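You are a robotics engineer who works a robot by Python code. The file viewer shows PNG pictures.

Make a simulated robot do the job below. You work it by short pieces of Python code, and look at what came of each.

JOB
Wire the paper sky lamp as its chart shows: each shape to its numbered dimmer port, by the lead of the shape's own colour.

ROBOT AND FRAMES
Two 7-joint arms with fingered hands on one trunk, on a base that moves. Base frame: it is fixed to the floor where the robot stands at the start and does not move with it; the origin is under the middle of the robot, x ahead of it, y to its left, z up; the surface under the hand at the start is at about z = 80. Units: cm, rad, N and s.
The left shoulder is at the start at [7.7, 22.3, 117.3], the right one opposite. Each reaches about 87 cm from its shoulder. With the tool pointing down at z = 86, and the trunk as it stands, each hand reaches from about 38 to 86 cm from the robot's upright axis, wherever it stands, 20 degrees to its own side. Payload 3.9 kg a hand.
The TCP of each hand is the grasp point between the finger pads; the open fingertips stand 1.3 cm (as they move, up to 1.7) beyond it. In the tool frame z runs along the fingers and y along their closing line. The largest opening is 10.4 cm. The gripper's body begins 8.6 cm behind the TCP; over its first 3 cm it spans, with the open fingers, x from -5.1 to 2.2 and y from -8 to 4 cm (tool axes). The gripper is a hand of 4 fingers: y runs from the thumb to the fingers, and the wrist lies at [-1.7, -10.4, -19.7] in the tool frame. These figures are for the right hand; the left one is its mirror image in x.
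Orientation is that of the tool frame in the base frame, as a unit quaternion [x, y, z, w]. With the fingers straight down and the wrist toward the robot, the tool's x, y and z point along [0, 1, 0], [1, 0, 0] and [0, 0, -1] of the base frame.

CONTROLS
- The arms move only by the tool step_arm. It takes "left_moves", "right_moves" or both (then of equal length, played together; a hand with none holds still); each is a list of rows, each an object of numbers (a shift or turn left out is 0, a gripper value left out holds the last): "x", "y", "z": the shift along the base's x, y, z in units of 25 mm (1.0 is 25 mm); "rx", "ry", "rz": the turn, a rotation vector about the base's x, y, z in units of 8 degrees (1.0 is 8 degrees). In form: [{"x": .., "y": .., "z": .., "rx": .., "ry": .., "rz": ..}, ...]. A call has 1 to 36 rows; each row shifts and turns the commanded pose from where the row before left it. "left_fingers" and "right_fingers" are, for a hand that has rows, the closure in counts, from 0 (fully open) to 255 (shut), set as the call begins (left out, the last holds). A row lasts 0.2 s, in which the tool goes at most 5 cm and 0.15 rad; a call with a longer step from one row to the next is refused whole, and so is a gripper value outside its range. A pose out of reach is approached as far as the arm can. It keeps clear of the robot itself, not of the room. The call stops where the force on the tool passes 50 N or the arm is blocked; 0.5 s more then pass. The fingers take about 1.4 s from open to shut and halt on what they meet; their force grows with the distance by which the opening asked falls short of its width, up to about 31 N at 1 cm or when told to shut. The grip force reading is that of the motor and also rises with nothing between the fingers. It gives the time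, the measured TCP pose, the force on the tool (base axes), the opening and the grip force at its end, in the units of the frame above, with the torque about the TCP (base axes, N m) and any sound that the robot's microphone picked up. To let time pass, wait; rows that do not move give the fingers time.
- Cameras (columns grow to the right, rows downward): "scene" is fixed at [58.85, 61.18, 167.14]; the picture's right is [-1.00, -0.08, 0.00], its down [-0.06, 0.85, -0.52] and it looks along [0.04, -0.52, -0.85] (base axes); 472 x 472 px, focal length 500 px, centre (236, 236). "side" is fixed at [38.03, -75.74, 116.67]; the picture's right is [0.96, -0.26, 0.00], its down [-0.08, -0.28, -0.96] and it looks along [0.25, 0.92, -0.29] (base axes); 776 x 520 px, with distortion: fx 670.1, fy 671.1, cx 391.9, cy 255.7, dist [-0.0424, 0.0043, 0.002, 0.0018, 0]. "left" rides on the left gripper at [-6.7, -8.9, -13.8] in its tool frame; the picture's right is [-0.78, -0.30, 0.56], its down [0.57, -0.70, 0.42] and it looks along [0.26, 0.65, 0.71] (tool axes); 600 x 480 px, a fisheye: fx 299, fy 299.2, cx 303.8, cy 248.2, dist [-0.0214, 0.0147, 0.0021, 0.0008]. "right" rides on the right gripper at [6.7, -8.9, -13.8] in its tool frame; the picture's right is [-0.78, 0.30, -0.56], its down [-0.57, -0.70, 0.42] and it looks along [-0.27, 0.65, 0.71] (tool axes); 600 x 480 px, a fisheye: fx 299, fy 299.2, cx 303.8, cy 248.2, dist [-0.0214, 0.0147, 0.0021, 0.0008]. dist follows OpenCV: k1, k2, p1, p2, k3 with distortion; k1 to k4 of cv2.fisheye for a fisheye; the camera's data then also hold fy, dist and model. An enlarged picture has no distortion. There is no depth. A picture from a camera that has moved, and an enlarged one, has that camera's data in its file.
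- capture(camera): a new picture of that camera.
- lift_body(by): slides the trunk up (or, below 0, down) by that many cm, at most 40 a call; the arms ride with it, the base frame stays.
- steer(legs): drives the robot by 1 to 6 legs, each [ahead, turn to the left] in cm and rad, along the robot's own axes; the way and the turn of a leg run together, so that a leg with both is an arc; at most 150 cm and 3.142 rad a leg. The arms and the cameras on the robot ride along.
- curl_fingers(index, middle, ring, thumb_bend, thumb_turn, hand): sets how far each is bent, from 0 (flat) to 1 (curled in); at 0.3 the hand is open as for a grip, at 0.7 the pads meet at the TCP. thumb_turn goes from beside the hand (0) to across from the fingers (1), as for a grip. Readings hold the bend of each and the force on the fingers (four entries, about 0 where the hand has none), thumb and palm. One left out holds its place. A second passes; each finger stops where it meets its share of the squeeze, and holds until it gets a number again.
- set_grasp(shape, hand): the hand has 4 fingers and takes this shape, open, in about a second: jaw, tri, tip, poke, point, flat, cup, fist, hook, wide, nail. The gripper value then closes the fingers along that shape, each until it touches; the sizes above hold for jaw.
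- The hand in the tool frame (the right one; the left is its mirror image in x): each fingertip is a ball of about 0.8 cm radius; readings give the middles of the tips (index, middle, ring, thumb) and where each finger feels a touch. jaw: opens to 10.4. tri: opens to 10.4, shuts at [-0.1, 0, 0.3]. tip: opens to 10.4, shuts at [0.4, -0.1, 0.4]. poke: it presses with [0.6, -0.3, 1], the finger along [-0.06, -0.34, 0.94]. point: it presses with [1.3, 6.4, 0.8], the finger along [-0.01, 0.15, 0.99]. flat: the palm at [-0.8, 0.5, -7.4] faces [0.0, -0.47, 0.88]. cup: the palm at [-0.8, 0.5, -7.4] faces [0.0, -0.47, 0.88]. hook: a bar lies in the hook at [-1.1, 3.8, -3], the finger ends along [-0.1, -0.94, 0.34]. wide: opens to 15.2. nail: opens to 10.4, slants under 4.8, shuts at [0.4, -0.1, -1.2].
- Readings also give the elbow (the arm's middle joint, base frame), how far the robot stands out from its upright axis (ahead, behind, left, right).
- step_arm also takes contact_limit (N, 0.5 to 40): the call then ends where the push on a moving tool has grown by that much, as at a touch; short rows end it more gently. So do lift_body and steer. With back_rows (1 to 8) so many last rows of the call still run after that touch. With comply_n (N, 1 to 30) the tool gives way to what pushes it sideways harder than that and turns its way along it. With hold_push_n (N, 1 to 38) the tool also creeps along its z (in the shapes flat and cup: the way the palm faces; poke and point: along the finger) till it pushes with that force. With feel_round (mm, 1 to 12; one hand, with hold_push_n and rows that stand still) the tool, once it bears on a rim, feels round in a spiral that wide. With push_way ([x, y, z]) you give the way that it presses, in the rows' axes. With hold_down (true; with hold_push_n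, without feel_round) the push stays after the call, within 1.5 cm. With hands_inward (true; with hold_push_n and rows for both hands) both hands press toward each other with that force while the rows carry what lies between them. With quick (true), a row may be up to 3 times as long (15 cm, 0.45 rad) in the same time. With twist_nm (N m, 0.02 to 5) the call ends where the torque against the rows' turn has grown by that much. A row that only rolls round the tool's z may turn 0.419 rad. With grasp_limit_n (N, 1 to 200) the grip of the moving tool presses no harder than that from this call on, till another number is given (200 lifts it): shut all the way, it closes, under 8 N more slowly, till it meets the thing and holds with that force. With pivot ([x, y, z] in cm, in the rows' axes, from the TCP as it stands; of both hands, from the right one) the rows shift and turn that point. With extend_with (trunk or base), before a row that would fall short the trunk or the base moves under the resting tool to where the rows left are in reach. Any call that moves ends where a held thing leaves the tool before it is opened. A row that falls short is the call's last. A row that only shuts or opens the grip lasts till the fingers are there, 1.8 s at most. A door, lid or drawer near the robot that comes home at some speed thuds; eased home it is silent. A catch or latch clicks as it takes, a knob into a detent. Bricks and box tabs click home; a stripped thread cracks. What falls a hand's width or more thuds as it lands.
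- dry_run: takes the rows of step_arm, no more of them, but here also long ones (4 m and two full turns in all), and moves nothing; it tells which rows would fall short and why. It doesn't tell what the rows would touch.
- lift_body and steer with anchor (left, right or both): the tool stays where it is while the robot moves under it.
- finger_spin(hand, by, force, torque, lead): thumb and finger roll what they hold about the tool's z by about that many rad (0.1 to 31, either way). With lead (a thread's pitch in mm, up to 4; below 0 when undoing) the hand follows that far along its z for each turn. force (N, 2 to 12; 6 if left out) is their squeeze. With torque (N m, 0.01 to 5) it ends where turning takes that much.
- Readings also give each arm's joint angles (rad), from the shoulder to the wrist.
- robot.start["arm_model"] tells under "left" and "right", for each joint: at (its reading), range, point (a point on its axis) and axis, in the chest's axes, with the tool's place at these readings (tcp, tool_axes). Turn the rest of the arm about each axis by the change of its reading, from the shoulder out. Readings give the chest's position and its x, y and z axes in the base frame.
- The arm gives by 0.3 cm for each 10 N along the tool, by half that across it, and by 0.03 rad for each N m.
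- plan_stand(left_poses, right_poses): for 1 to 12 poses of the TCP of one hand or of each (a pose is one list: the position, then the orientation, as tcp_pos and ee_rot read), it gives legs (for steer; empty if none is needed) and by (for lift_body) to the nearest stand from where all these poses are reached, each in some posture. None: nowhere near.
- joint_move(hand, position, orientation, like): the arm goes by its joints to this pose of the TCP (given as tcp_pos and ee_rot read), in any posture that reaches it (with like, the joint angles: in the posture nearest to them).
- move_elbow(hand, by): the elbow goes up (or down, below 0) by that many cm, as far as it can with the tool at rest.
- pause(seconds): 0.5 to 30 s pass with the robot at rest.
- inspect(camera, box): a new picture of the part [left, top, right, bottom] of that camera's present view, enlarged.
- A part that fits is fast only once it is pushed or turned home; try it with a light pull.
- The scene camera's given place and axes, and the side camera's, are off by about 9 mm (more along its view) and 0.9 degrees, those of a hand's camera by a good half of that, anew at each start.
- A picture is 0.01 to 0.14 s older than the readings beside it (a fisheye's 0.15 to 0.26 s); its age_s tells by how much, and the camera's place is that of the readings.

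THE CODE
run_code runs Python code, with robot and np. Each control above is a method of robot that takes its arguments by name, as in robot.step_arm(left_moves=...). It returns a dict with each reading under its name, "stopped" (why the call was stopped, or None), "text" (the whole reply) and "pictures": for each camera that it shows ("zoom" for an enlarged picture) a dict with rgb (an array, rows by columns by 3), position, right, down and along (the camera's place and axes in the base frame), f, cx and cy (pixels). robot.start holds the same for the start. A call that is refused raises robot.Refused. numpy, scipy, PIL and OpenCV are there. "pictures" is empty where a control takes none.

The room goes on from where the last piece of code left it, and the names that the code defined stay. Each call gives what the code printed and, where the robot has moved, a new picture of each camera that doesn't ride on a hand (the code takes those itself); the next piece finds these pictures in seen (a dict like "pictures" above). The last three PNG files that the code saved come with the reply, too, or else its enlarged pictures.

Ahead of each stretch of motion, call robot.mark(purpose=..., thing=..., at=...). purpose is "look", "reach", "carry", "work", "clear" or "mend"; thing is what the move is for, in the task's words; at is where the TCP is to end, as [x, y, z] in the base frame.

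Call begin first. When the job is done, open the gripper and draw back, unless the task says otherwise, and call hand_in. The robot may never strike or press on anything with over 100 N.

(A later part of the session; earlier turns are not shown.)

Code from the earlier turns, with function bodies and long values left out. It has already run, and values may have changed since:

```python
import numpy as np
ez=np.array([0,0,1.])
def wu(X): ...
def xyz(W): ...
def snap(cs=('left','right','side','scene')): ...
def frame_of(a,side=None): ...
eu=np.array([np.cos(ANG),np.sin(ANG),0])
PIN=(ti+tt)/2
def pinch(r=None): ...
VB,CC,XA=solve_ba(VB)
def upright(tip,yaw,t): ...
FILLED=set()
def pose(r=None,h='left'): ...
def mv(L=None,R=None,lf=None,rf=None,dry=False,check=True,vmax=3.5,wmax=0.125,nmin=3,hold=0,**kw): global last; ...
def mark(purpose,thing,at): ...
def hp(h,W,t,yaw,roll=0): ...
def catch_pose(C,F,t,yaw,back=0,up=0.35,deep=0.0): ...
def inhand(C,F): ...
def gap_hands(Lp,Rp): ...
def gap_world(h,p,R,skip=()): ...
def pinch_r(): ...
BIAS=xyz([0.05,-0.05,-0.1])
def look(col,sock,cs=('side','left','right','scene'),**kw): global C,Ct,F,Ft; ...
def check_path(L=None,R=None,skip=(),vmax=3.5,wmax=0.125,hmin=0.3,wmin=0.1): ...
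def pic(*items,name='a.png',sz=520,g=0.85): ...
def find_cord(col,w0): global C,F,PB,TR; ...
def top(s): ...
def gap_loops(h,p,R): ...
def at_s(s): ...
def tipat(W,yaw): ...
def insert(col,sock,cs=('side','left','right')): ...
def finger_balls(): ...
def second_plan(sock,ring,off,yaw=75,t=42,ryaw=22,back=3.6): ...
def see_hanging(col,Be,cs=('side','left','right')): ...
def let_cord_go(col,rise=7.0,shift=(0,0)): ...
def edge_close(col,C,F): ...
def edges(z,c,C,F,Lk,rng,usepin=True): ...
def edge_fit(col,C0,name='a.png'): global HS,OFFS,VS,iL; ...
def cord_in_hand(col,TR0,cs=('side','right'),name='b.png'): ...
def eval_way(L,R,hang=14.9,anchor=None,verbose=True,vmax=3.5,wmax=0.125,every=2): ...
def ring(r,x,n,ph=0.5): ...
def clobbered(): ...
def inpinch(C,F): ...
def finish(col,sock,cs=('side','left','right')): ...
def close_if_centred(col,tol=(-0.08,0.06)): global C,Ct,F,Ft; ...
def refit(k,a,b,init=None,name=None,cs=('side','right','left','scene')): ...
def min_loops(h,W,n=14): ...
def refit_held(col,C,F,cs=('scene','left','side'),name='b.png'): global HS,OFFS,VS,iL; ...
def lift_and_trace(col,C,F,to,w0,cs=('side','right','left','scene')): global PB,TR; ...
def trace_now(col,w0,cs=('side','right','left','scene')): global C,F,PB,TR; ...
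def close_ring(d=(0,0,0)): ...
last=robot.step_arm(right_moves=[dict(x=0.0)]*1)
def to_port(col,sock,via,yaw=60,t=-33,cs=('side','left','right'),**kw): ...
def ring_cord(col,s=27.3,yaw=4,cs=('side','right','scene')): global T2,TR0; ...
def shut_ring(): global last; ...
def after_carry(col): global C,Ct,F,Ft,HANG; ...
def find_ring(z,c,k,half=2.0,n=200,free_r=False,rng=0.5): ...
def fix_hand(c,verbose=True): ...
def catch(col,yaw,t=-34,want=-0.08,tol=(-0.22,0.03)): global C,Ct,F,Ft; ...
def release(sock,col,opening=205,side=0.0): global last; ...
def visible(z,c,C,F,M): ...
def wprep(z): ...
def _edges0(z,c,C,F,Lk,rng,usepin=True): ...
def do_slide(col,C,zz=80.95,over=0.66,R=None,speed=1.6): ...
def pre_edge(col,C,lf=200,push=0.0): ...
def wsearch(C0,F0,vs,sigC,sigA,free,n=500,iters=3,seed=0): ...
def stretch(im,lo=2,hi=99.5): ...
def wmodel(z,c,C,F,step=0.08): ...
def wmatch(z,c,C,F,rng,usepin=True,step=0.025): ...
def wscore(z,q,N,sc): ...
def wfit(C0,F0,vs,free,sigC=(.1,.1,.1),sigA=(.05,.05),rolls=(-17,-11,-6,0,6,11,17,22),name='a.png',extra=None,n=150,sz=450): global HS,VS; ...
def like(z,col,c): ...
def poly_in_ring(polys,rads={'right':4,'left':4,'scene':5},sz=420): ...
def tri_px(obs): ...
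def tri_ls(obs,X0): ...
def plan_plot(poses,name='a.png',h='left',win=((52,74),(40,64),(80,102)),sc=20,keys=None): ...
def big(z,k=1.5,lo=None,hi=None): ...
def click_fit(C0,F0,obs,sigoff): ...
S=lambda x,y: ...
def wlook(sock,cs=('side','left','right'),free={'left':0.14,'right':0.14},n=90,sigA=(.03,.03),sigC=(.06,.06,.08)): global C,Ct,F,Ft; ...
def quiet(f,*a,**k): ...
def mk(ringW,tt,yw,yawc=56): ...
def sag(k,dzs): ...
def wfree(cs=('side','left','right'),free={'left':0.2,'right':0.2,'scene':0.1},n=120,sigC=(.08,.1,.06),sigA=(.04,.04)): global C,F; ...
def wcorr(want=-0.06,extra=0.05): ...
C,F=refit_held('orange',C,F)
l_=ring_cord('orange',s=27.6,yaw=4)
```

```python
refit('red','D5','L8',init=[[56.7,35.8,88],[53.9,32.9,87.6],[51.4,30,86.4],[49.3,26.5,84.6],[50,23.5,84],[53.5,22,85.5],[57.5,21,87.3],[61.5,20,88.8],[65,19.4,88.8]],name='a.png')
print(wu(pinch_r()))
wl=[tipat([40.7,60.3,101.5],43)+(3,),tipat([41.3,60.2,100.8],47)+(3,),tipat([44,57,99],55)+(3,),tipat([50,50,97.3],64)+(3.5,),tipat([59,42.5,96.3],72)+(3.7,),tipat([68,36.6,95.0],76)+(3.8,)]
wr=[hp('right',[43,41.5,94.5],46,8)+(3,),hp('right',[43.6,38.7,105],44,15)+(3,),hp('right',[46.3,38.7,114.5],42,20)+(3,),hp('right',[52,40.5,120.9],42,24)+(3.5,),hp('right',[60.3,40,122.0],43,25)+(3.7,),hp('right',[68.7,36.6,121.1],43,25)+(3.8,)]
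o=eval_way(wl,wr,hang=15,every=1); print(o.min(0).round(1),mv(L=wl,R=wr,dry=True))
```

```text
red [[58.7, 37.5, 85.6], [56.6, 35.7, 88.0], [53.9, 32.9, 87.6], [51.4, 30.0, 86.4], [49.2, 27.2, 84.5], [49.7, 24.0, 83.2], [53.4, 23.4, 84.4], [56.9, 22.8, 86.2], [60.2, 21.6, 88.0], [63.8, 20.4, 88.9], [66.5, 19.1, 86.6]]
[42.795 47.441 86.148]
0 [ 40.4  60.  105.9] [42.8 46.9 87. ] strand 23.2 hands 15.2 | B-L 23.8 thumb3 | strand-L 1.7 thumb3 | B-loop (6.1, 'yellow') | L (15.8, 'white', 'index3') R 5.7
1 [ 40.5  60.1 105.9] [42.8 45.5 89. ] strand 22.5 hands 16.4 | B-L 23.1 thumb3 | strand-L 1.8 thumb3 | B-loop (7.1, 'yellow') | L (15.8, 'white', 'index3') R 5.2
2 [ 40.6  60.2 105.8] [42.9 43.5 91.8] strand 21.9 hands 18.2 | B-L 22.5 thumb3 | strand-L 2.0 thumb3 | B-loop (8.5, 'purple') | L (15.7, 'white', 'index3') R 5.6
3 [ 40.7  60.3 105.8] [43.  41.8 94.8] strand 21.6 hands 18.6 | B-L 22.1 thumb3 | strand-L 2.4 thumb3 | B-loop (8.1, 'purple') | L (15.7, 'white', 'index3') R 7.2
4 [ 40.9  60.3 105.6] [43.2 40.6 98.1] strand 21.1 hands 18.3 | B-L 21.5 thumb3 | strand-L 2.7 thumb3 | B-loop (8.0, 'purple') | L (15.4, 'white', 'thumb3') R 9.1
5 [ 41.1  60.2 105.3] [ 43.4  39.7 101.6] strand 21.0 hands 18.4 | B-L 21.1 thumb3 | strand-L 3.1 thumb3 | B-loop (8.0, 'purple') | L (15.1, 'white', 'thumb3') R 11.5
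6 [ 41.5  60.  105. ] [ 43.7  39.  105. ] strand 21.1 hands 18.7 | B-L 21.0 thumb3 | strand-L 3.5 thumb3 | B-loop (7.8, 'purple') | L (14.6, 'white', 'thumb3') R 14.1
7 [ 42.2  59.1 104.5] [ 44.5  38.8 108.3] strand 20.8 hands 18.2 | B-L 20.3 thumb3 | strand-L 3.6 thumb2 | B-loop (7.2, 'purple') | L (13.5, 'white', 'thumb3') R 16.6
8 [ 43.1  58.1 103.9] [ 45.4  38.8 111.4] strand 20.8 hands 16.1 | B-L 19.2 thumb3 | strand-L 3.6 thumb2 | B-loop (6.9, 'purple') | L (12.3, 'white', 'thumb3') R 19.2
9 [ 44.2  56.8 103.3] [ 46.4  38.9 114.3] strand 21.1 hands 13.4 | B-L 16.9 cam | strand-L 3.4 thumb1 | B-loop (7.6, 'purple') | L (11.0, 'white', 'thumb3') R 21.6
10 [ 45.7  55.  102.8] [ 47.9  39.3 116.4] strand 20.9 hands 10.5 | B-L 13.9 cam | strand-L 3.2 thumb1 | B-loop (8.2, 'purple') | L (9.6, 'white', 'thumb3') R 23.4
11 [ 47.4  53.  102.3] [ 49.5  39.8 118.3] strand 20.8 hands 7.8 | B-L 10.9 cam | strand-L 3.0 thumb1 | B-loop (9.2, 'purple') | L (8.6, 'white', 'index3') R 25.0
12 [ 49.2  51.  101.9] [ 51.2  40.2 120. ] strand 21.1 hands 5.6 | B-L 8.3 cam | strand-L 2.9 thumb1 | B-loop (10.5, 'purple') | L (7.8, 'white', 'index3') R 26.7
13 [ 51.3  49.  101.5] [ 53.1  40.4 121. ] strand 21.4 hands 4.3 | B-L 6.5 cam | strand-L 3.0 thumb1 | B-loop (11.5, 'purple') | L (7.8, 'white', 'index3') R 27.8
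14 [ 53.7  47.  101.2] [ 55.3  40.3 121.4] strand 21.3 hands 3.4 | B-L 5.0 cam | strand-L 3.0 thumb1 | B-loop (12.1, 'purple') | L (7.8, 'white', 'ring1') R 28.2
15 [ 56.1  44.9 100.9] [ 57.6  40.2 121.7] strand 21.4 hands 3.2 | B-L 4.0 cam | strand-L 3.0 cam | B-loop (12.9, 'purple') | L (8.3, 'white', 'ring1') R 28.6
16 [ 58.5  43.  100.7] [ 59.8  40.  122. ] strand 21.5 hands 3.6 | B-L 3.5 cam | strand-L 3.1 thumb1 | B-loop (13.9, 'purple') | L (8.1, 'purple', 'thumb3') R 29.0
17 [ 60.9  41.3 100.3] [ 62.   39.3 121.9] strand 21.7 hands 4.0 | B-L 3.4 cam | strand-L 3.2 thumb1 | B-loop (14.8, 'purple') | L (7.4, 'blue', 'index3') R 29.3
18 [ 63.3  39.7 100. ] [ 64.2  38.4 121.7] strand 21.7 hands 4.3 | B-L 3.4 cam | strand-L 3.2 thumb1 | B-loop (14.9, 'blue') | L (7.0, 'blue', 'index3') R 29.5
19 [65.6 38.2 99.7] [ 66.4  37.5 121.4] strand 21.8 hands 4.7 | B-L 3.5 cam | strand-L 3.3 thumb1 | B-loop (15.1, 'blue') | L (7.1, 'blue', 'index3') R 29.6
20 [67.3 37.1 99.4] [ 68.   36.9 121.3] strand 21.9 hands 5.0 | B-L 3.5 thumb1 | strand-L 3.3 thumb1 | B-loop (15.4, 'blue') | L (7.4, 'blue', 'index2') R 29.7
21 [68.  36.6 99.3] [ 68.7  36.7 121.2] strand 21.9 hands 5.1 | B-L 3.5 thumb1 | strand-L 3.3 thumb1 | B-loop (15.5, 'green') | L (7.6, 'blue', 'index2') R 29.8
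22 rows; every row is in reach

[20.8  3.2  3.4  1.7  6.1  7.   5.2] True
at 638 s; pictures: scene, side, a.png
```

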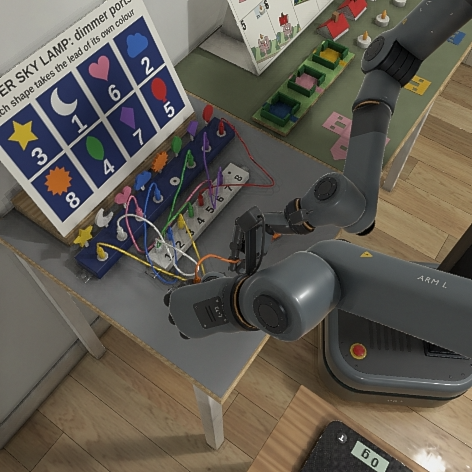

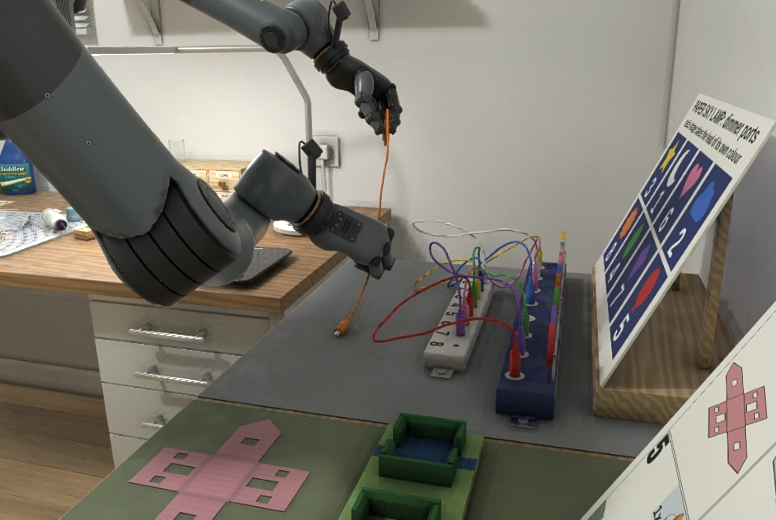

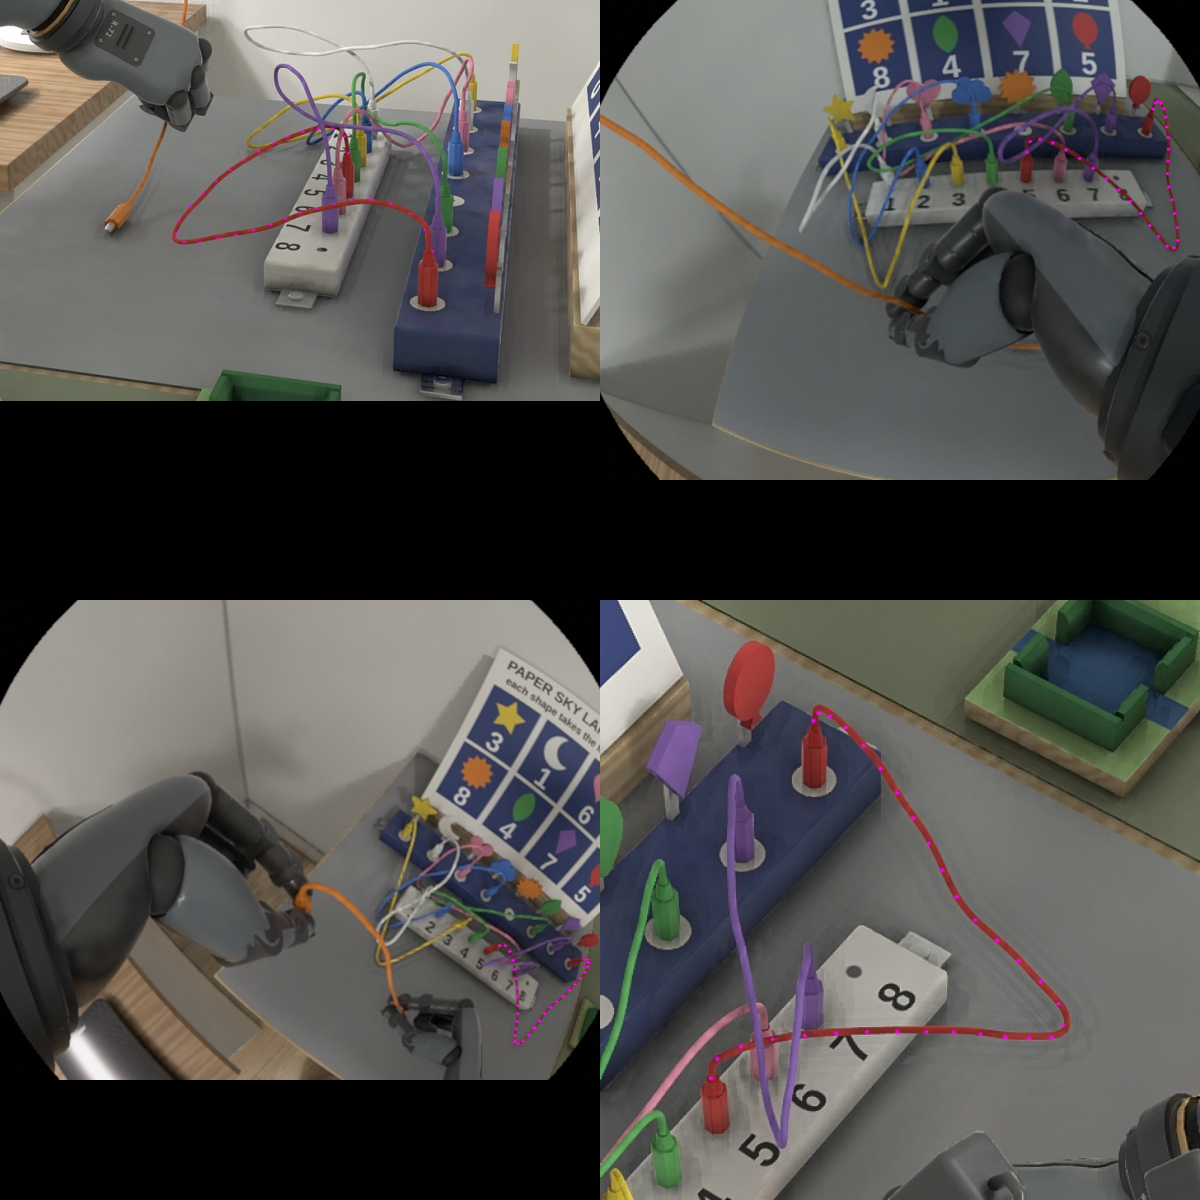

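```python
wl[-2]=tipat([59,42.5,95.6],72)+(3.7,); wl[-1]=tipat([67.8,36.5,91.8],76)+(4,)
wr[-2]=hp('right',[60.3,40,121.1],43,25)+(3.7,); wr[-1]=hp('right',[68.4,36.8,117.6],43,25)+(4,)
o=eval_way(wl,wr,hang=15.5,verbose=False); print(o.min(0).round(1),o[3:,0].max().round(1)); assert o[:,1].min()>2 and o[:,4].min()>3
mark('carry','orange lead',wl[-1][0]); mv(L=wl,R=wr,hold=3)
after_carry('orange'); print(last['right_mean force'])
```

```text
[20.8  3.2  3.2  1.7  6.1  5.   5.2] 21.7
t 642.8 stopped None
   L [67.38 36.84 94.64] F [ 0.3 -0.1 -0.1] w 0.83 grip 13.6 ff [11.8, 0.0, 0.0, 0.1, 11.8, 0.0] touch [[-0.59, 0.35, 0.3], None, None, [-0.26, -0.67, 0.32]] q [ 1.13  0.5  -1.41  1.52  0.51 -1.35  2.75] elb [ 25.  47. 117.]
   R [ 68.73  36.23 117.69] F [ 0.2 -0.4  0.1] w 0.0 grip 3.0 ff [0.1, 0.0, 0.1, 0.0, 0.1, 0.0] touch None q [ 0.86  0.52 -0.45  1.79  0.69 -1.4   1.49] elb [ 52.  -6. 113.]
hanging [(array([  1.35,  -3.11, -13.83]), 3), (array([-0.24, -3.7 , -7.8 ]), 2), (array([-1.54, -3.07, -8.43]), 2)] [ 68.538  36.729 117.673]
plug [ 69.765  33.895 103.35 ] axis [-0.003  0.005 -1.   ] [('side', 124, 0.017, 0.05), ('right', 41, 0.016, 0.09)]
hang [  1.23  -2.83 -14.32]
plug [68.241 36.437 94.177] axis [ 0.024 -0.096 -0.995] [('side', 89, 0.005, 0.02), ('left', 28, 0.011, 0.04), ('right', 21, 0.015, 0.03)]
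   plug from pinch: outward -0.01, toward index -0.02, down 0.42; skew 0.3 tilt 55.6 | bias [ 0.34 -0.25  0.03]
[ 0.01 -0.05  0.44] strand 21.4
[-0.07, -0.44, 0.07]
at 644 s; pictures: scene, side, b.png, a.png
```

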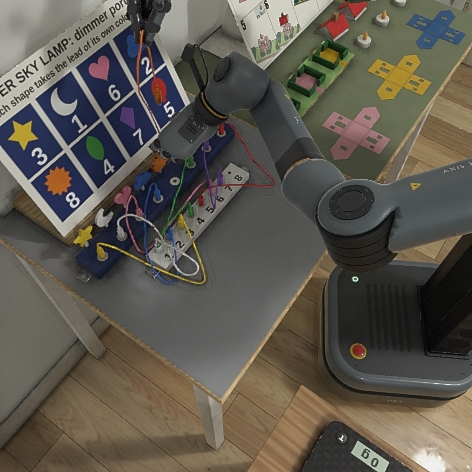

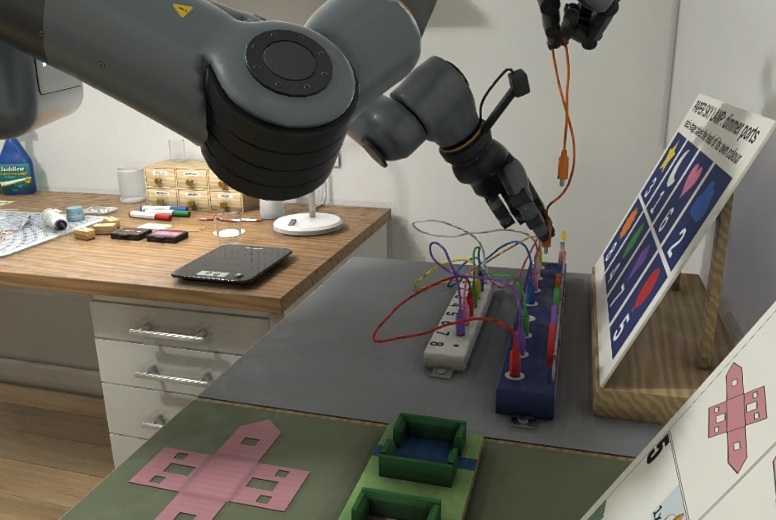

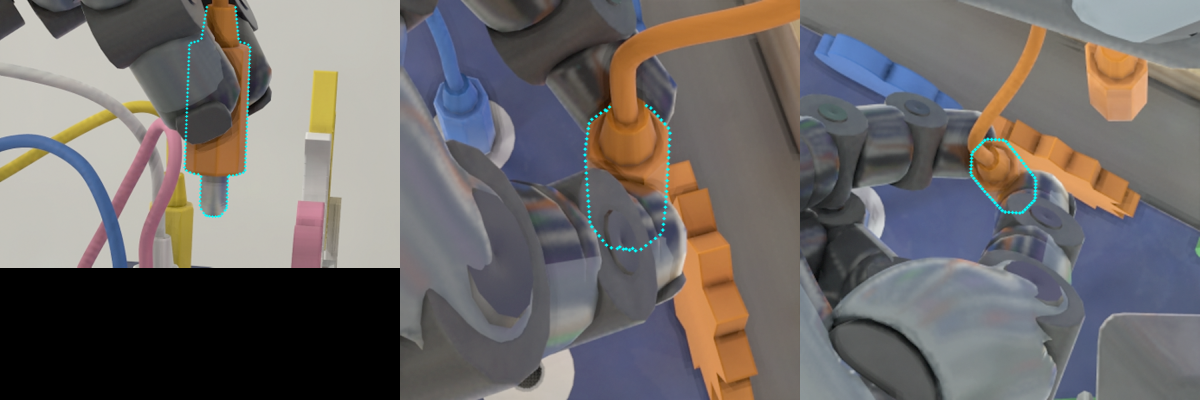

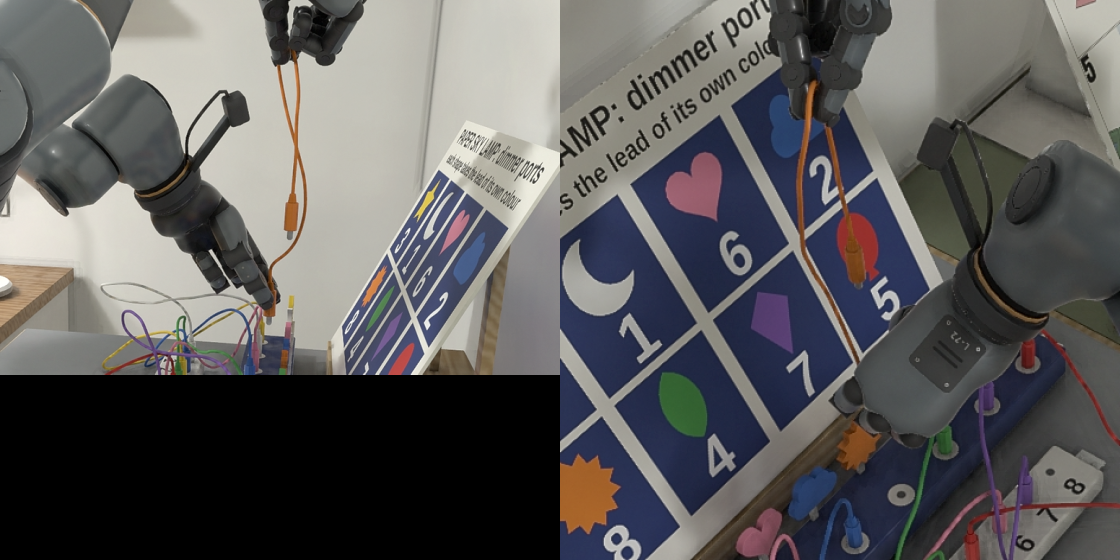

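```python
F=frame_of(F[:,0]+0.045*eu,F[:,1]); Ct,Ft=inhand(C,F)
for yaw in (68,75,82):
    s=upright(XA['L5']-[0,0,0.92],yaw,-35); print(yaw,gap_world('left',*s),gap_loops('left',*s))
yaw=75; S=wu(XA['L5']); print(S)
wl=[tipat([67.4,S[1],88.5],yaw),tipat([67.0,S[1],85.7],yaw),upright(XA['L5']+[0,0,0.5],yaw,-35)]
wr=[hp('right',[68,36.7,114.5],43,25),hp('right',[67.4,36.6,111.7],43,25),hp('right',[66.9,36.5,109.2],43,25)]
o=eval_way(wl,wr,hang=14.3,vmax=2.0,every=1); check_path(L=wl,R=wr); mv(L=wl,R=wr,dry=True)
plan_plot([w[:2] for w in wl[:2]]+[upright(XA['L5']-[0,0,0.92],75,-35)],win=((50,74),(22,46),(80,100)),sc=18)
```

```text
68 [(0.65, 'L4', 'index2'), (0.79, 'L4', 'index2'), (0.89, 'lamp', 'index3')] [(-0.9, 'pink', 'palmR', 6), (-0.6, 'green', 'mid1', 27), (-0.4, 'purple', 'palmR', 9)]
75 [(0.89, 'lamp', 'index3'), (1.02, 'L4', 'index2'), (1.04, 'L4', 'index2')] [(-1.0, 'green', 'mid1', 28), (-0.9, 'pink', 'palmR', 5), (-0.5, 'purple', 'palmR', 8)]
82 [(0.6, 'D5', 'ring1'), (0.82, 'D5', 'ring1'), (0.89, 'lamp', 'index3')] [(-0.9, 'pink', 'ring1', 5), (-0.6, 'green', 'mid1', 28), (-0.5, 'purple', 'palmR', 7)]
[66.447 36.255 83.012]
0 [68.1 36.5 95.8] [ 68.4  36.7 117.2] strand 21.4 hands 5.0 | B-L 3.7 thumb1 | strand-L 3.5 thumb1 | B-loop (12.3, 'green') | L (4.8, 'green', 'thumb3') R 25.9
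1 [67.8 36.4 94.6] [ 68.2  36.7 116. ] strand 21.4 hands 5.1 | B-L 3.8 thumb1 | strand-L 3.6 thumb1 | B-loop (11.1, 'green') | L (3.7, 'green', 'thumb3') R 24.7
2 [67.4 36.3 92.9] [ 67.9  36.7 114.3] strand 21.4 hands 5.2 | B-L 3.9 thumb1 | strand-L 3.6 thumb1 | B-loop (9.5, 'green') | L (2.2, 'green', 'thumb3') R 23.1
3 [67.2 36.3 91.2] [ 67.5  36.7 112.6] strand 21.5 hands 5.2 | B-L 3.8 thumb1 | strand-L 3.6 thumb1 | B-loop (7.8, 'green') | L (1.1, 'green', 'thumb3') R 21.5
4 [66.9 36.3 89.5] [ 67.2  36.6 111. ] strand 21.5 hands 5.1 | B-L 3.7 thumb1 | strand-L 3.6 thumb1 | B-loop (6.2, 'green') | L (-0.1, 'green', 'thumb2') R 19.9
5 [66.6 36.3 88.3] [ 67.   36.6 109.8] strand 21.5 hands 5.2 | B-L 3.8 thumb1 | strand-L 3.6 thumb1 | B-loop (5.2, 'green') | L (-0.9, 'green', 'thumb2') R 18.8
6 [66.4 36.3 87.8] [ 66.9  36.6 109.3] strand 21.5 hands 5.2 | B-L 3.8 thumb1 | strand-L 3.6 thumb1 | B-loop (4.7, 'green') | L (-0.8, 'green', 'thumb2') R 18.4
   gaps: hands (5.0, 'cam', 'ring2', 0) {'left': (1.53, 'L4', 'index2', 9), 'right': (13.67, 'chart', 'ring1', 9)} of 10
5 rows; every row is in reach
at 644 s; pictures: scene, side, a.png
```

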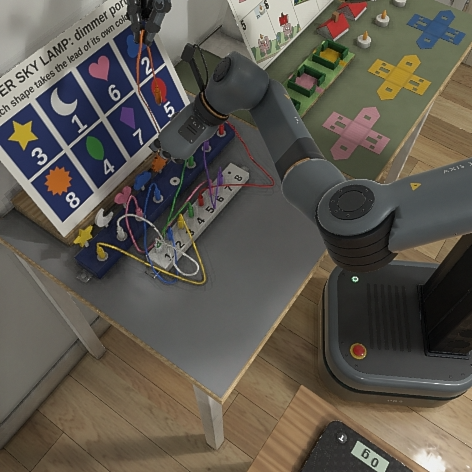

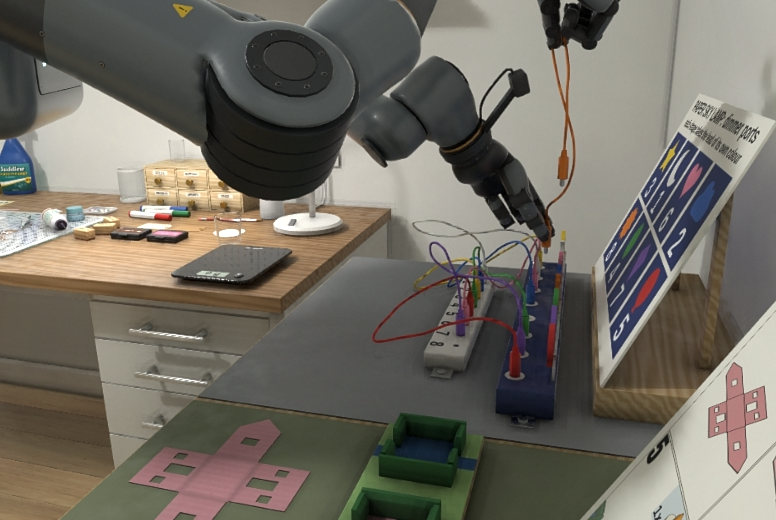

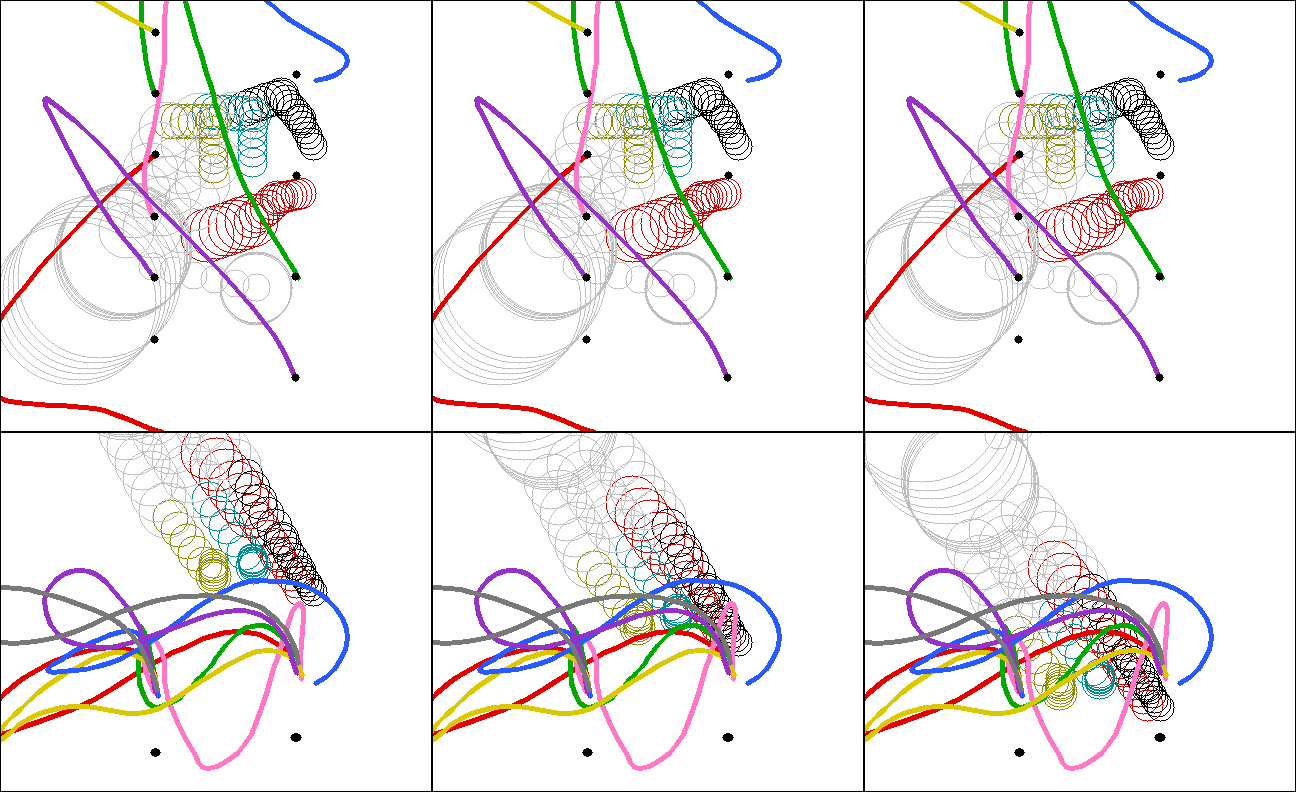

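```python
mark('carry','orange plug to the sun socket',wl[-1][0])
mv(L=wl,R=wr,vmax=2.0,hold=3,contact_limit=3.0)
look('orange','L5',cs=('side','left','right'),rngs=(0.4,0.3,0.2,0.12,0.08),sz=500); print(np.round(inpinch(C,F),2),last['right_mean force'])
```

```text
t 648.2 stopped None
   L [65.6  36.61 86.36] F [ 0.  -0.1  0.3] w 0.82 grip 14.1 ff [11.7, 0.0, 0.0, 0.0, 11.6, 0.0] touch [[-0.38, 0.4, 0.26], None, None, [-0.06, -0.67, 0.2]] q [ 0.96  0.4  -1.41  1.38  0.32 -1.29  2.74] elb [ 23.  45. 112.]
   R [ 67.05  36.03 109.3 ] F [ 0.1  0.  -0.2] w 0.0 grip 2.7 ff [0.0, 0.0, 0.1, 0.1, 0.0, 0.1] touch None q [ 0.69  0.5  -0.53  1.83  0.57 -1.28  1.5 ] elb [ 50.  -9. 109.]
plug [66.288 36.238 85.703] axis [ 0.011  0.009 -1.   ] [('side', 62, 0.007, 0.01), ('left', 31, 0.004, 0.03), ('right', 24, 0.011, 0.02)]
   plug from pinch: outward -0.10, toward index -0.03, down 0.49; skew 3.7 tilt 55.4 | bias [ 0.28 -0.24 -0.07]
   tip - socket [-0.13  0.    0.47] off square to the pads 2.5
[-0.11 -0.06  0.5 ] [0.07, -0.03, -0.19]
at 648 s; pictures: scene, side, a.png
```

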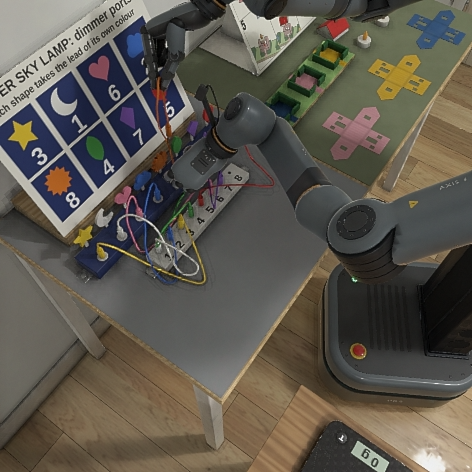

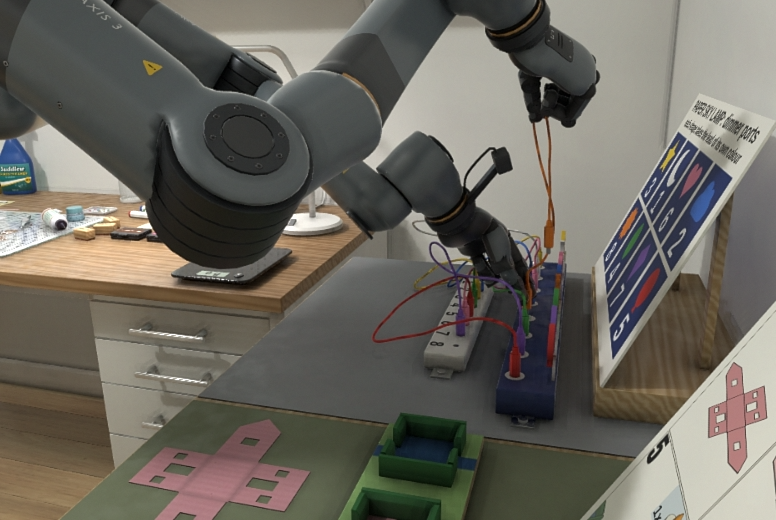

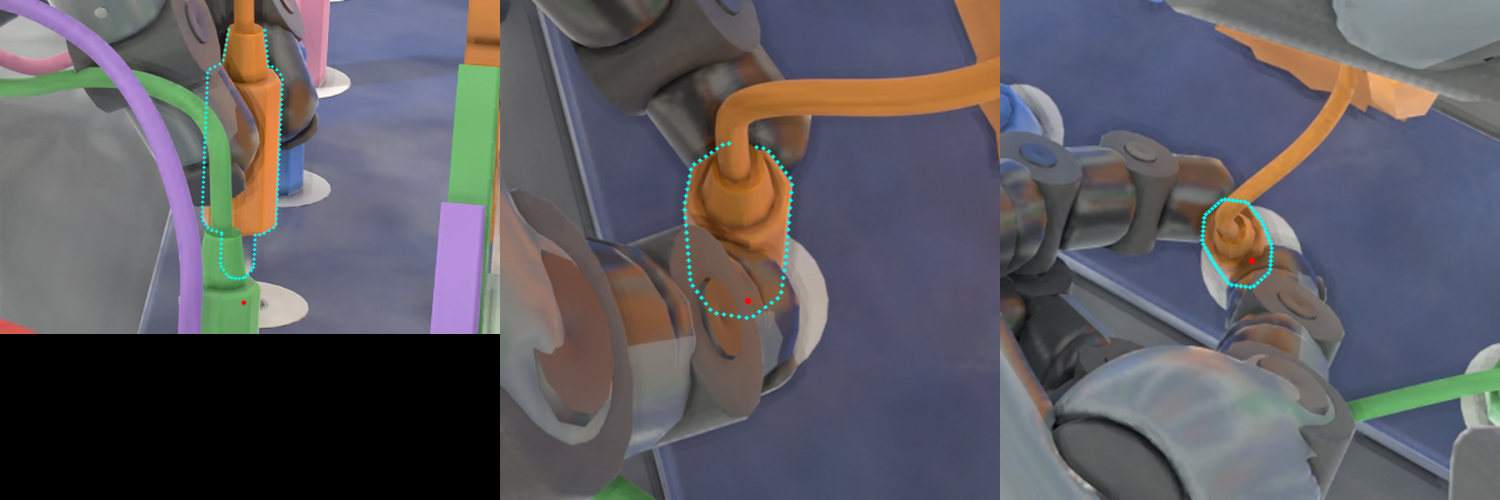

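```python
ok=insert('orange','L5'); print(ok,last.get('left_mean force'),last.get('right_mean force'))
if ok: FILLED.add('L5')
snap(); X=xyz([62,36,88]); pic(('side',X,7),('scene',X,9),('left',xyz([63,36,87]),8),name='c.png',sz=560,g=0.7)
```

```text
t 649.7 stopped None
   L [65.78 36.64 85.67] F [-0.2 -0.7  2.5] w 0.77 grip 14.1 ff [11.6, 0.1, 0.0, 0.1, 12.0, 0.0] touch [[-0.41, 0.34, 0.33], None, None, [-0.01, -0.76, 0.16]] q [ 0.95  0.39 -1.42  1.35  0.32 -1.27  2.74] elb [ 23.  45. 111.]
plug [66.436 36.225 85.031] axis [ 0.006 -0.018 -1.   ] [('side', 55, 0.008, 0.01), ('left', 30, 0.004, 0.04), ('right', 26, 0.011, 0.03)]
   plug from pinch: outward -0.11, toward index -0.08, down 0.47; skew 2.7 tilt 55.9 | bias [ 0.26 -0.23 -0.07]
   tip - socket [ 0.   -0.07 -0.2 ] off square to the pads 1.5
   in the pinch [-0.11 -0.11  0.49]
t 651.3 stopped None
   L [65.82 36.58 84.76] F [ 0.8 -0.2 12.8] w 0.74 grip 18.1 ff [18.5, 0.1, 0.0, 0.0, 17.8, 0.1] touch [[-0.49, 0.24, 0.18], None, None, [0.13, -0.65, 0.18]] q [ 0.94  0.37 -1.42  1.31  0.31 -1.25  2.74] elb [ 23.  44. 111.]
   > heard: snap
snap True depth 0.95
True [0.58, -0.54, 12.81] [-0.5, -0.29, 0.04]
at 651 s; pictures: scene, side, a.png, b.png, c.png
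```

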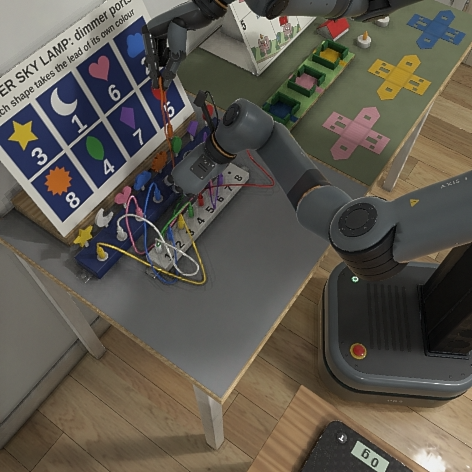

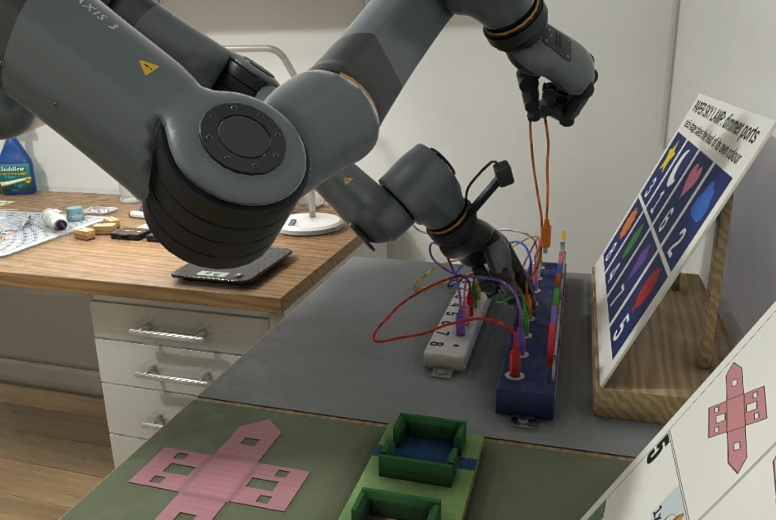

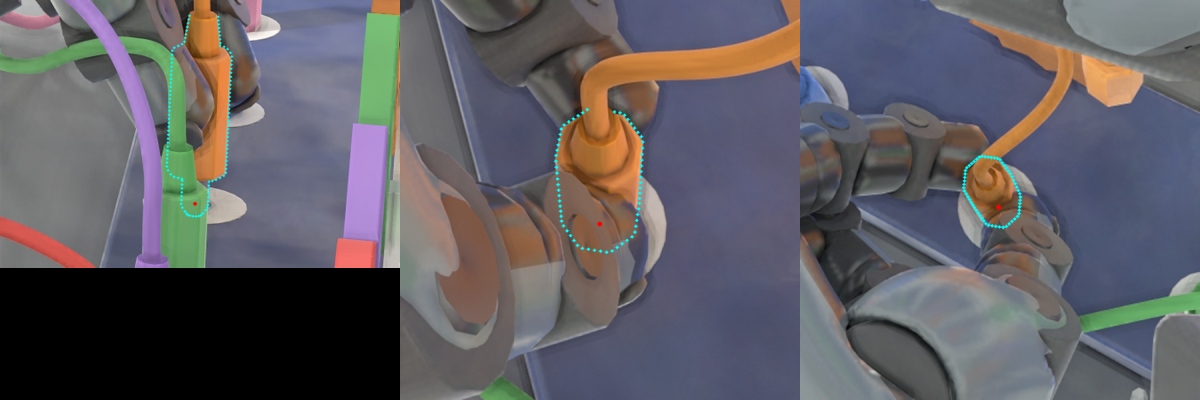

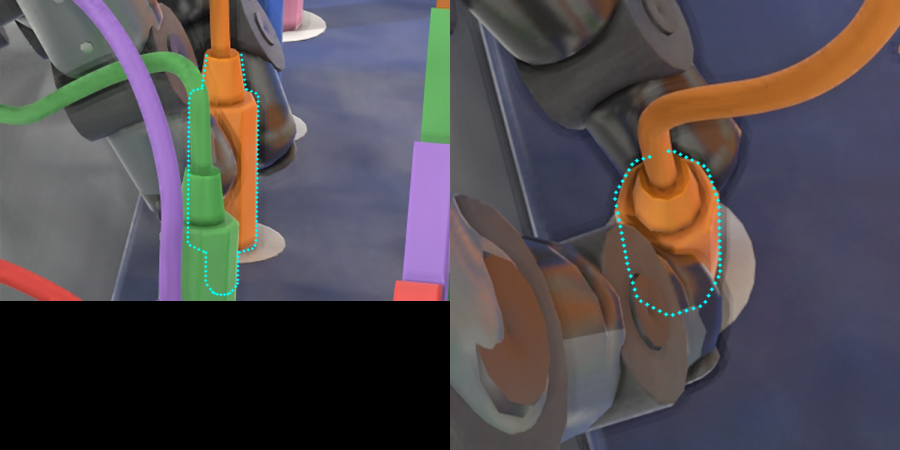

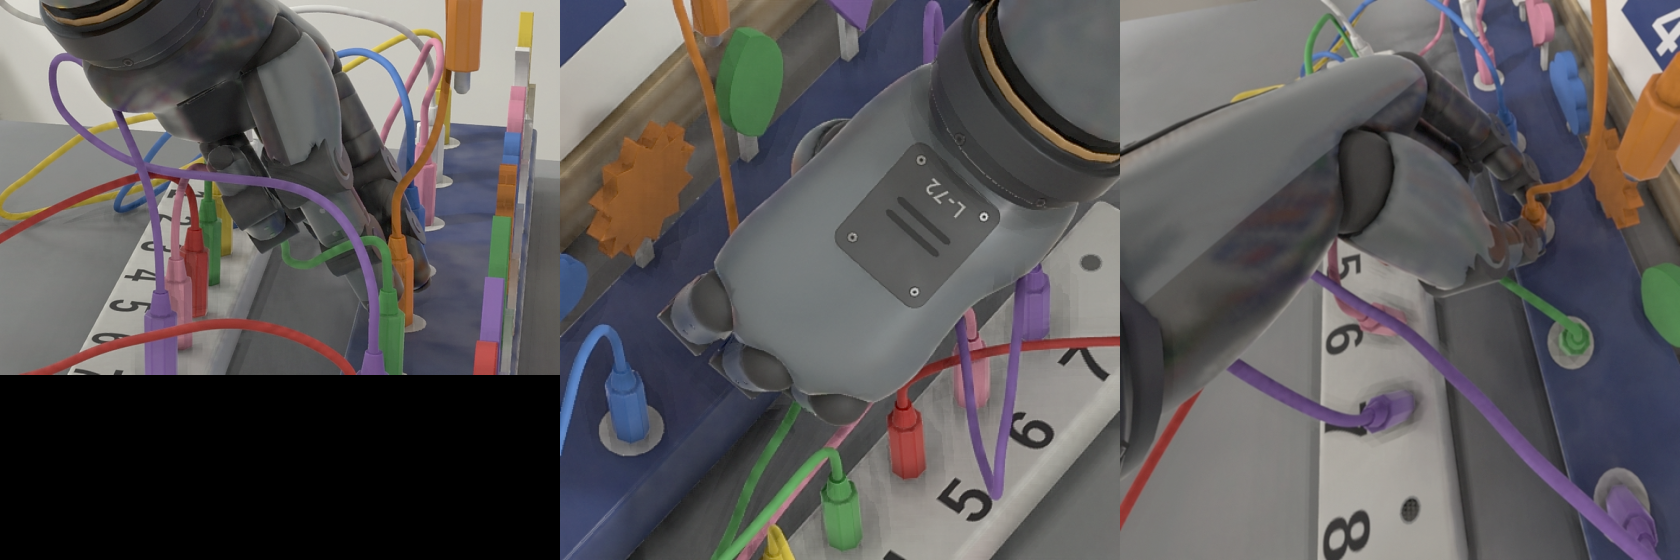

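```python
p,R=pose(); m=wu(pinch()); print(m,wu(pinch_r()),wu(XA['D8']))
print(robot.start['arm_model']['left'].keys() if isinstance(robot.start['arm_model']['left'],dict) else type(robot.start['arm_model']['left']))
ringW=[57.5,30.5,106.2]; Be=xyz(ringW)+xyz([1.3,-2.9,-14.3]); yawc=88
pre=catch_pose(Be,frame_of(-ez,eu),-34,yawc,back=3.5,up=0.6); pw=wu(pre[0]+pre[1]@PIN+BIAS)
wl=[(p+xyz([-0.9,0,3.2]),R,1.8),(p+xyz([-3,-0.3,8]),R,2.2),hp('left',[58.7,32.7,95.6],-34,81)+(2.3,),hp('left',pw+[-0.5,0.7,1.3],-34,yawc)+(2.2,),pre+(1.5,)]
wr=[hp('right',[66.9,36.3,109.0],42,25)+(1.8,),hp('right',[66.3,35.6,109.0],39,25)+(2.2,),hp('right',[63.3,33.8,108.6],34,25)+(2.3,),hp('right',[59.2,31.4,107.1],29,25)+(2.2,),hp('right',ringW,27,25)+(1.5,)]
o=eval_way(wl,wr,hang=14.3,anchor='L5',every=1); mv(L=wl,R=wr,dry=True)
print([(y,gap_hands(catch_pose(Be,frame_of(-ez,eu),-34,y,up=0.45),wr[-1][:2])) for y in (65,80,95,110)])
for y_ in (90,95,100,105,110):
  for t in (-33,-39):
    g_=upright(XA['D8']-[0,0,0.92],y_,t)
    w2=wl+[catch_pose(Be,frame_of(-ez,eu),-34,yawc,up=0.45),upright(XA['D8']+xyz([0,-0.5,1.8]),y_,t),upright(XA['D8']-[0,0,1.7],y_,t)]
    r2=wr+[hp('right',[60,31,113],27,25)]*3
    ok,s=quiet(mv,L=w2,R=r2,dry=True); print(y_,t,gap_world('left',*g_)[:2],gap_loops('left',*g_)[:2],ok,'' if ok else s[:200])
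```

```text
[66.121 36.314 84.709] [ 66.574  36.486 109.308] [58.575 27.16  82.2  ]
dict_keys(['at', 'range', 'point', 'axis', 'slides', 'tcp', 'tool_axes'])
0 [66.4 36.3 86.4] [ 66.6  36.5 109.3] strand 22.9 hands 5.6 | B-L 3.8 cam | strand-L 3.4 thumb1 | B-loop (4.5, 'green') | L (-0.8, 'green', 'mid1') R 18.4
1 [66.4 36.3 86.4] [ 66.7  36.4 109.2] strand 22.8 hands 4.8 | B-L 3.7 thumb1 | strand-L 3.2 thumb1 | B-loop (4.5, 'green') | L (-1.0, 'green', 'thumb2') R 18.3
2 [66.4 36.3 86.4] [ 66.7  36.2 109.1] strand 22.7 hands 3.9 | B-L 3.6 thumb2 | strand-L 2.6 thumb2 | B-loop (4.4, 'green') | L (-0.7, 'green', 'thumb3') R 18.3
3 [66.4 36.3 86.4] [ 66.5  36.  109.1] strand 22.7 hands 2.7 | B-L 3.3 thumb3 | strand-L 2.1 index3 | B-loop (4.2, 'green') | L (0.3, 'green', 'thumb3') R 18.4
4 [66.4 36.3 86.4] [ 66.   35.5 109.1] strand 22.7 hands 1.7 | B-L 3.2 thumb3 | strand-L 2.4 index3 | B-loop (3.9, 'green') | L (2.3, 'purple', 'ring2') R 18.4
5 [66.4 36.3 86.4] [ 64.9  34.9 108.9] strand 22.6 hands 1.7 | B-L 3.8 thumb3 | strand-L 3.7 index3 | B-loop (3.3, 'green') | L (1.8, 'purple', 'ring1') R 17.8
6 [66.4 36.3 86.4] [ 63.6  34.  108.7] strand 22.6 hands 2.0 | B-L 4.4 thumb3 | strand-L 5.2 index3 | B-loop (3.0, 'green') | L (2.7, 'purple', 'ring1') R 17.0
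7 [66.4 36.3 86.4] [ 61.9  33.1 108.2] strand 22.5 hands 2.5 | B-L 4.6 index3 | strand-L 6.6 index3 | B-loop (1.6, 'purple') | L (3.1, 'purple', 'index3') R 16.1
8 [66.4 36.3 86.4] [ 60.1  32.  107.5] strand 22.5 hands 2.8 | B-L 4.4 index3 | strand-L 8.0 index3 | B-loop (1.3, 'purple') | L (3.1, 'purple', 'index3') R 15.2
9 [66.4 36.3 86.4] [ 58.6  31.2 106.9] strand 22.5 hands 2.7 | B-L 3.6 index3 | strand-L 8.3 index2 | B-loop (2.3, 'purple') | L (3.6, 'purple', 'index3') R 14.5
10 [66.4 36.3 86.4] [ 57.8  30.7 106.5] strand 22.5 hands 2.5 | B-L 2.7 index3 | strand-L 7.9 palmI | B-loop (2.9, 'purple') | L (3.6, 'purple', 'index3') R 14.2
11 [66.4 36.3 86.4] [ 57.5  30.6 106.3] strand 22.6 hands 2.4 | B-L 2.3 index3 | strand-L 7.6 palmI | B-loop (2.8, 'purple') | L (3.5, 'purple', 'index3') R 14.1
12 rows; every row is in reach

[(65, (2.0, 'cam', 'palmR')), (80, (1.5, 'cam', 'palmR')), (95, (1.2, 'cam', 'palmR')), (110, (0.9, 'cam', 'palmR'))]
90 -33 [(-0.03, 'D7', 'index3'), (0.18, 'D7', 'index2')] [(0.2, 'red', 'ring1', 12), (0.4, 'purple', 'index2', 0)] True 
90 -39 [(-0.02, 'D7', 'index3'), (0.19, 'D7', 'index2')] [(0.2, 'red', 'ring1', 12), (0.4, 'purple', 'index2', 0)] True 
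95 -33 [(0.17, 'D7', 'index3'), (0.42, 'D7', 'index3')] [(0.5, 'red', 'ring1', 13), (0.7, 'purple', 'index2', 0)] True 
95 -39 [(0.18, 'D7', 'index3'), (0.43, 'D7', 'index3')] [(0.6, 'red', 'ring1', 13), (0.7, 'purple', 'index2', 0)] True 
100 -33 [(0.37, 'D7', 'index3'), (0.62, 'D7', 'index3')] [(0.7, 'red', 'thumb1', 28), (0.9, 'purple', 'index2', 0)] True 
100 -39 [(0.38, 'D7', 'index3'), (0.63, 'D7', 'index3')] [(0.7, 'red', 'thumb1', 28), (0.9, 'purple', 'index2', 0)] True 
105 -33 [(0.55, 'D7', 'index3'), (0.8, 'D7', 'index3')] [(0.5, 'red', 'thumb1', 29), (1.2, 'purple', 'index3', 0)] True 
105 -39 [(0.55, 'D7', 'index3'), (0.8, 'D7', 'index3')] [(0.5, 'red', 'thumb1', 29), (1.2, 'purple', 'index3', 0)] True 
110 -33 [(0.7, 'D7', 'index3'), (0.95, 'D7', 'index3')] [(0.4, 'red', 'thumb1', 29), (1.4, 'purple', 'index3', 0)] True 
110 -39 [(0.71, 'D7', 'index3'), (0.96, 'D7', 'index3')] [(0.4, 'red', 'thumb1', 29), (1.4, 'purple', 'index3', 0)] True
at 651 s; pictures: scene, side
```

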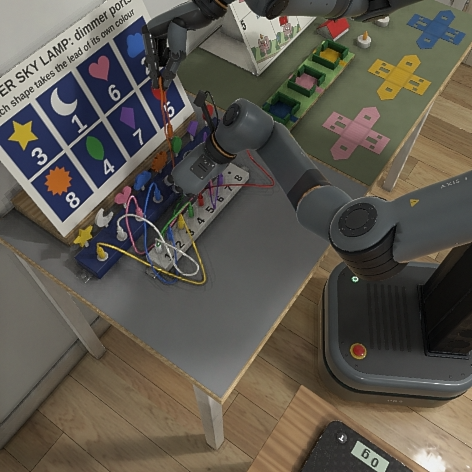

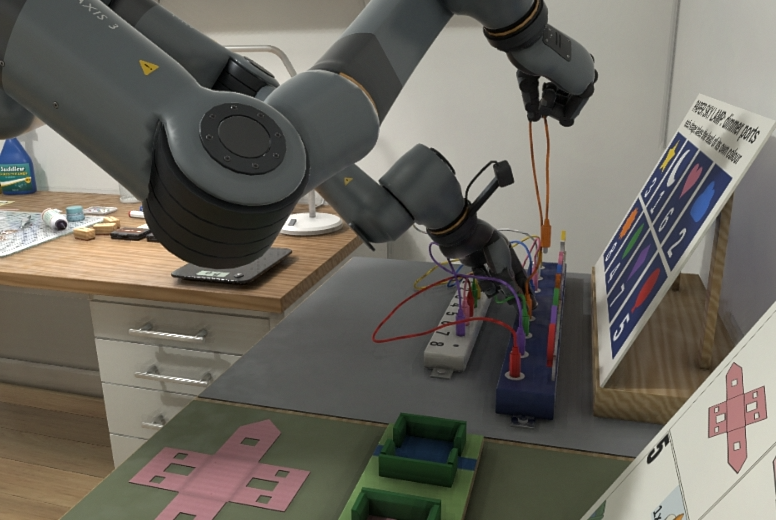

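```python
release('L5','orange',opening=208,side=0.15)
p,R=pose()
wl=[(p+xyz([-0.9,0,3.0]),R),(p+xyz([-3,-0.3,7.3]),R)]
wr=[hp('right',[66.9,36.4,109.0],42,25),hp('right',[66.8,36.0,109.0],39,25)]
assert check_path(L=wl,R=wr,skip=('L5',),hmin=1.5)
mark('clear','orange plug in the sun socket',wl[-1][0])
mv(L=wl,R=wr,vmax=2.0,contact_limit=2.5)
snap(); X=xyz([61,36,90]); pic(('side',X,10),('scene',X,11),('left',xyz([62,36,88]),9),name='a.png',sz=560,g=0.7)
```

```text
t 652.3 stopped None
   L [65.79 36.55 85.04] F [0.5 0.3 0.2] w 1.8 grip 0.1 ff [0.1, 0.0, 0.0, 0.0, 0.0, 0.1] touch None q [ 0.94  0.37 -1.41  1.33  0.31 -1.27  2.73] elb [ 23.  44. 111.]
   gaps: hands (2.1, 'cam', 'thumb1', 9) {'left': (1.19, 'L4', 'index2', 0), 'right': (13.66, 'chart', 'ring1', 2)} of 10
t 655.9 stopped None
   L [62.79 36.24 92.28] F [ 0.2  0.1 -0.2] w 2.0 grip 0.1 ff [0.1, 0.1, 0.0, 0.0, 0.0, 0.0] touch None q [ 0.97  0.53 -1.34  1.65  0.36 -1.46  2.71] elb [ 22.  48. 113.]
   R [ 67.17  35.58 109.16] F [ 0.5 -0.4 -0.6] w 0.0 grip 2.8 ff [0.0, 0.0, 0.0, 0.1, 0.1, 0.0] touch None q [ 0.71  0.52 -0.56  1.83  0.56 -1.32  1.5 ] elb [ 50.  -9. 109.]
at 656 s; pictures: scene, side, a.png
```

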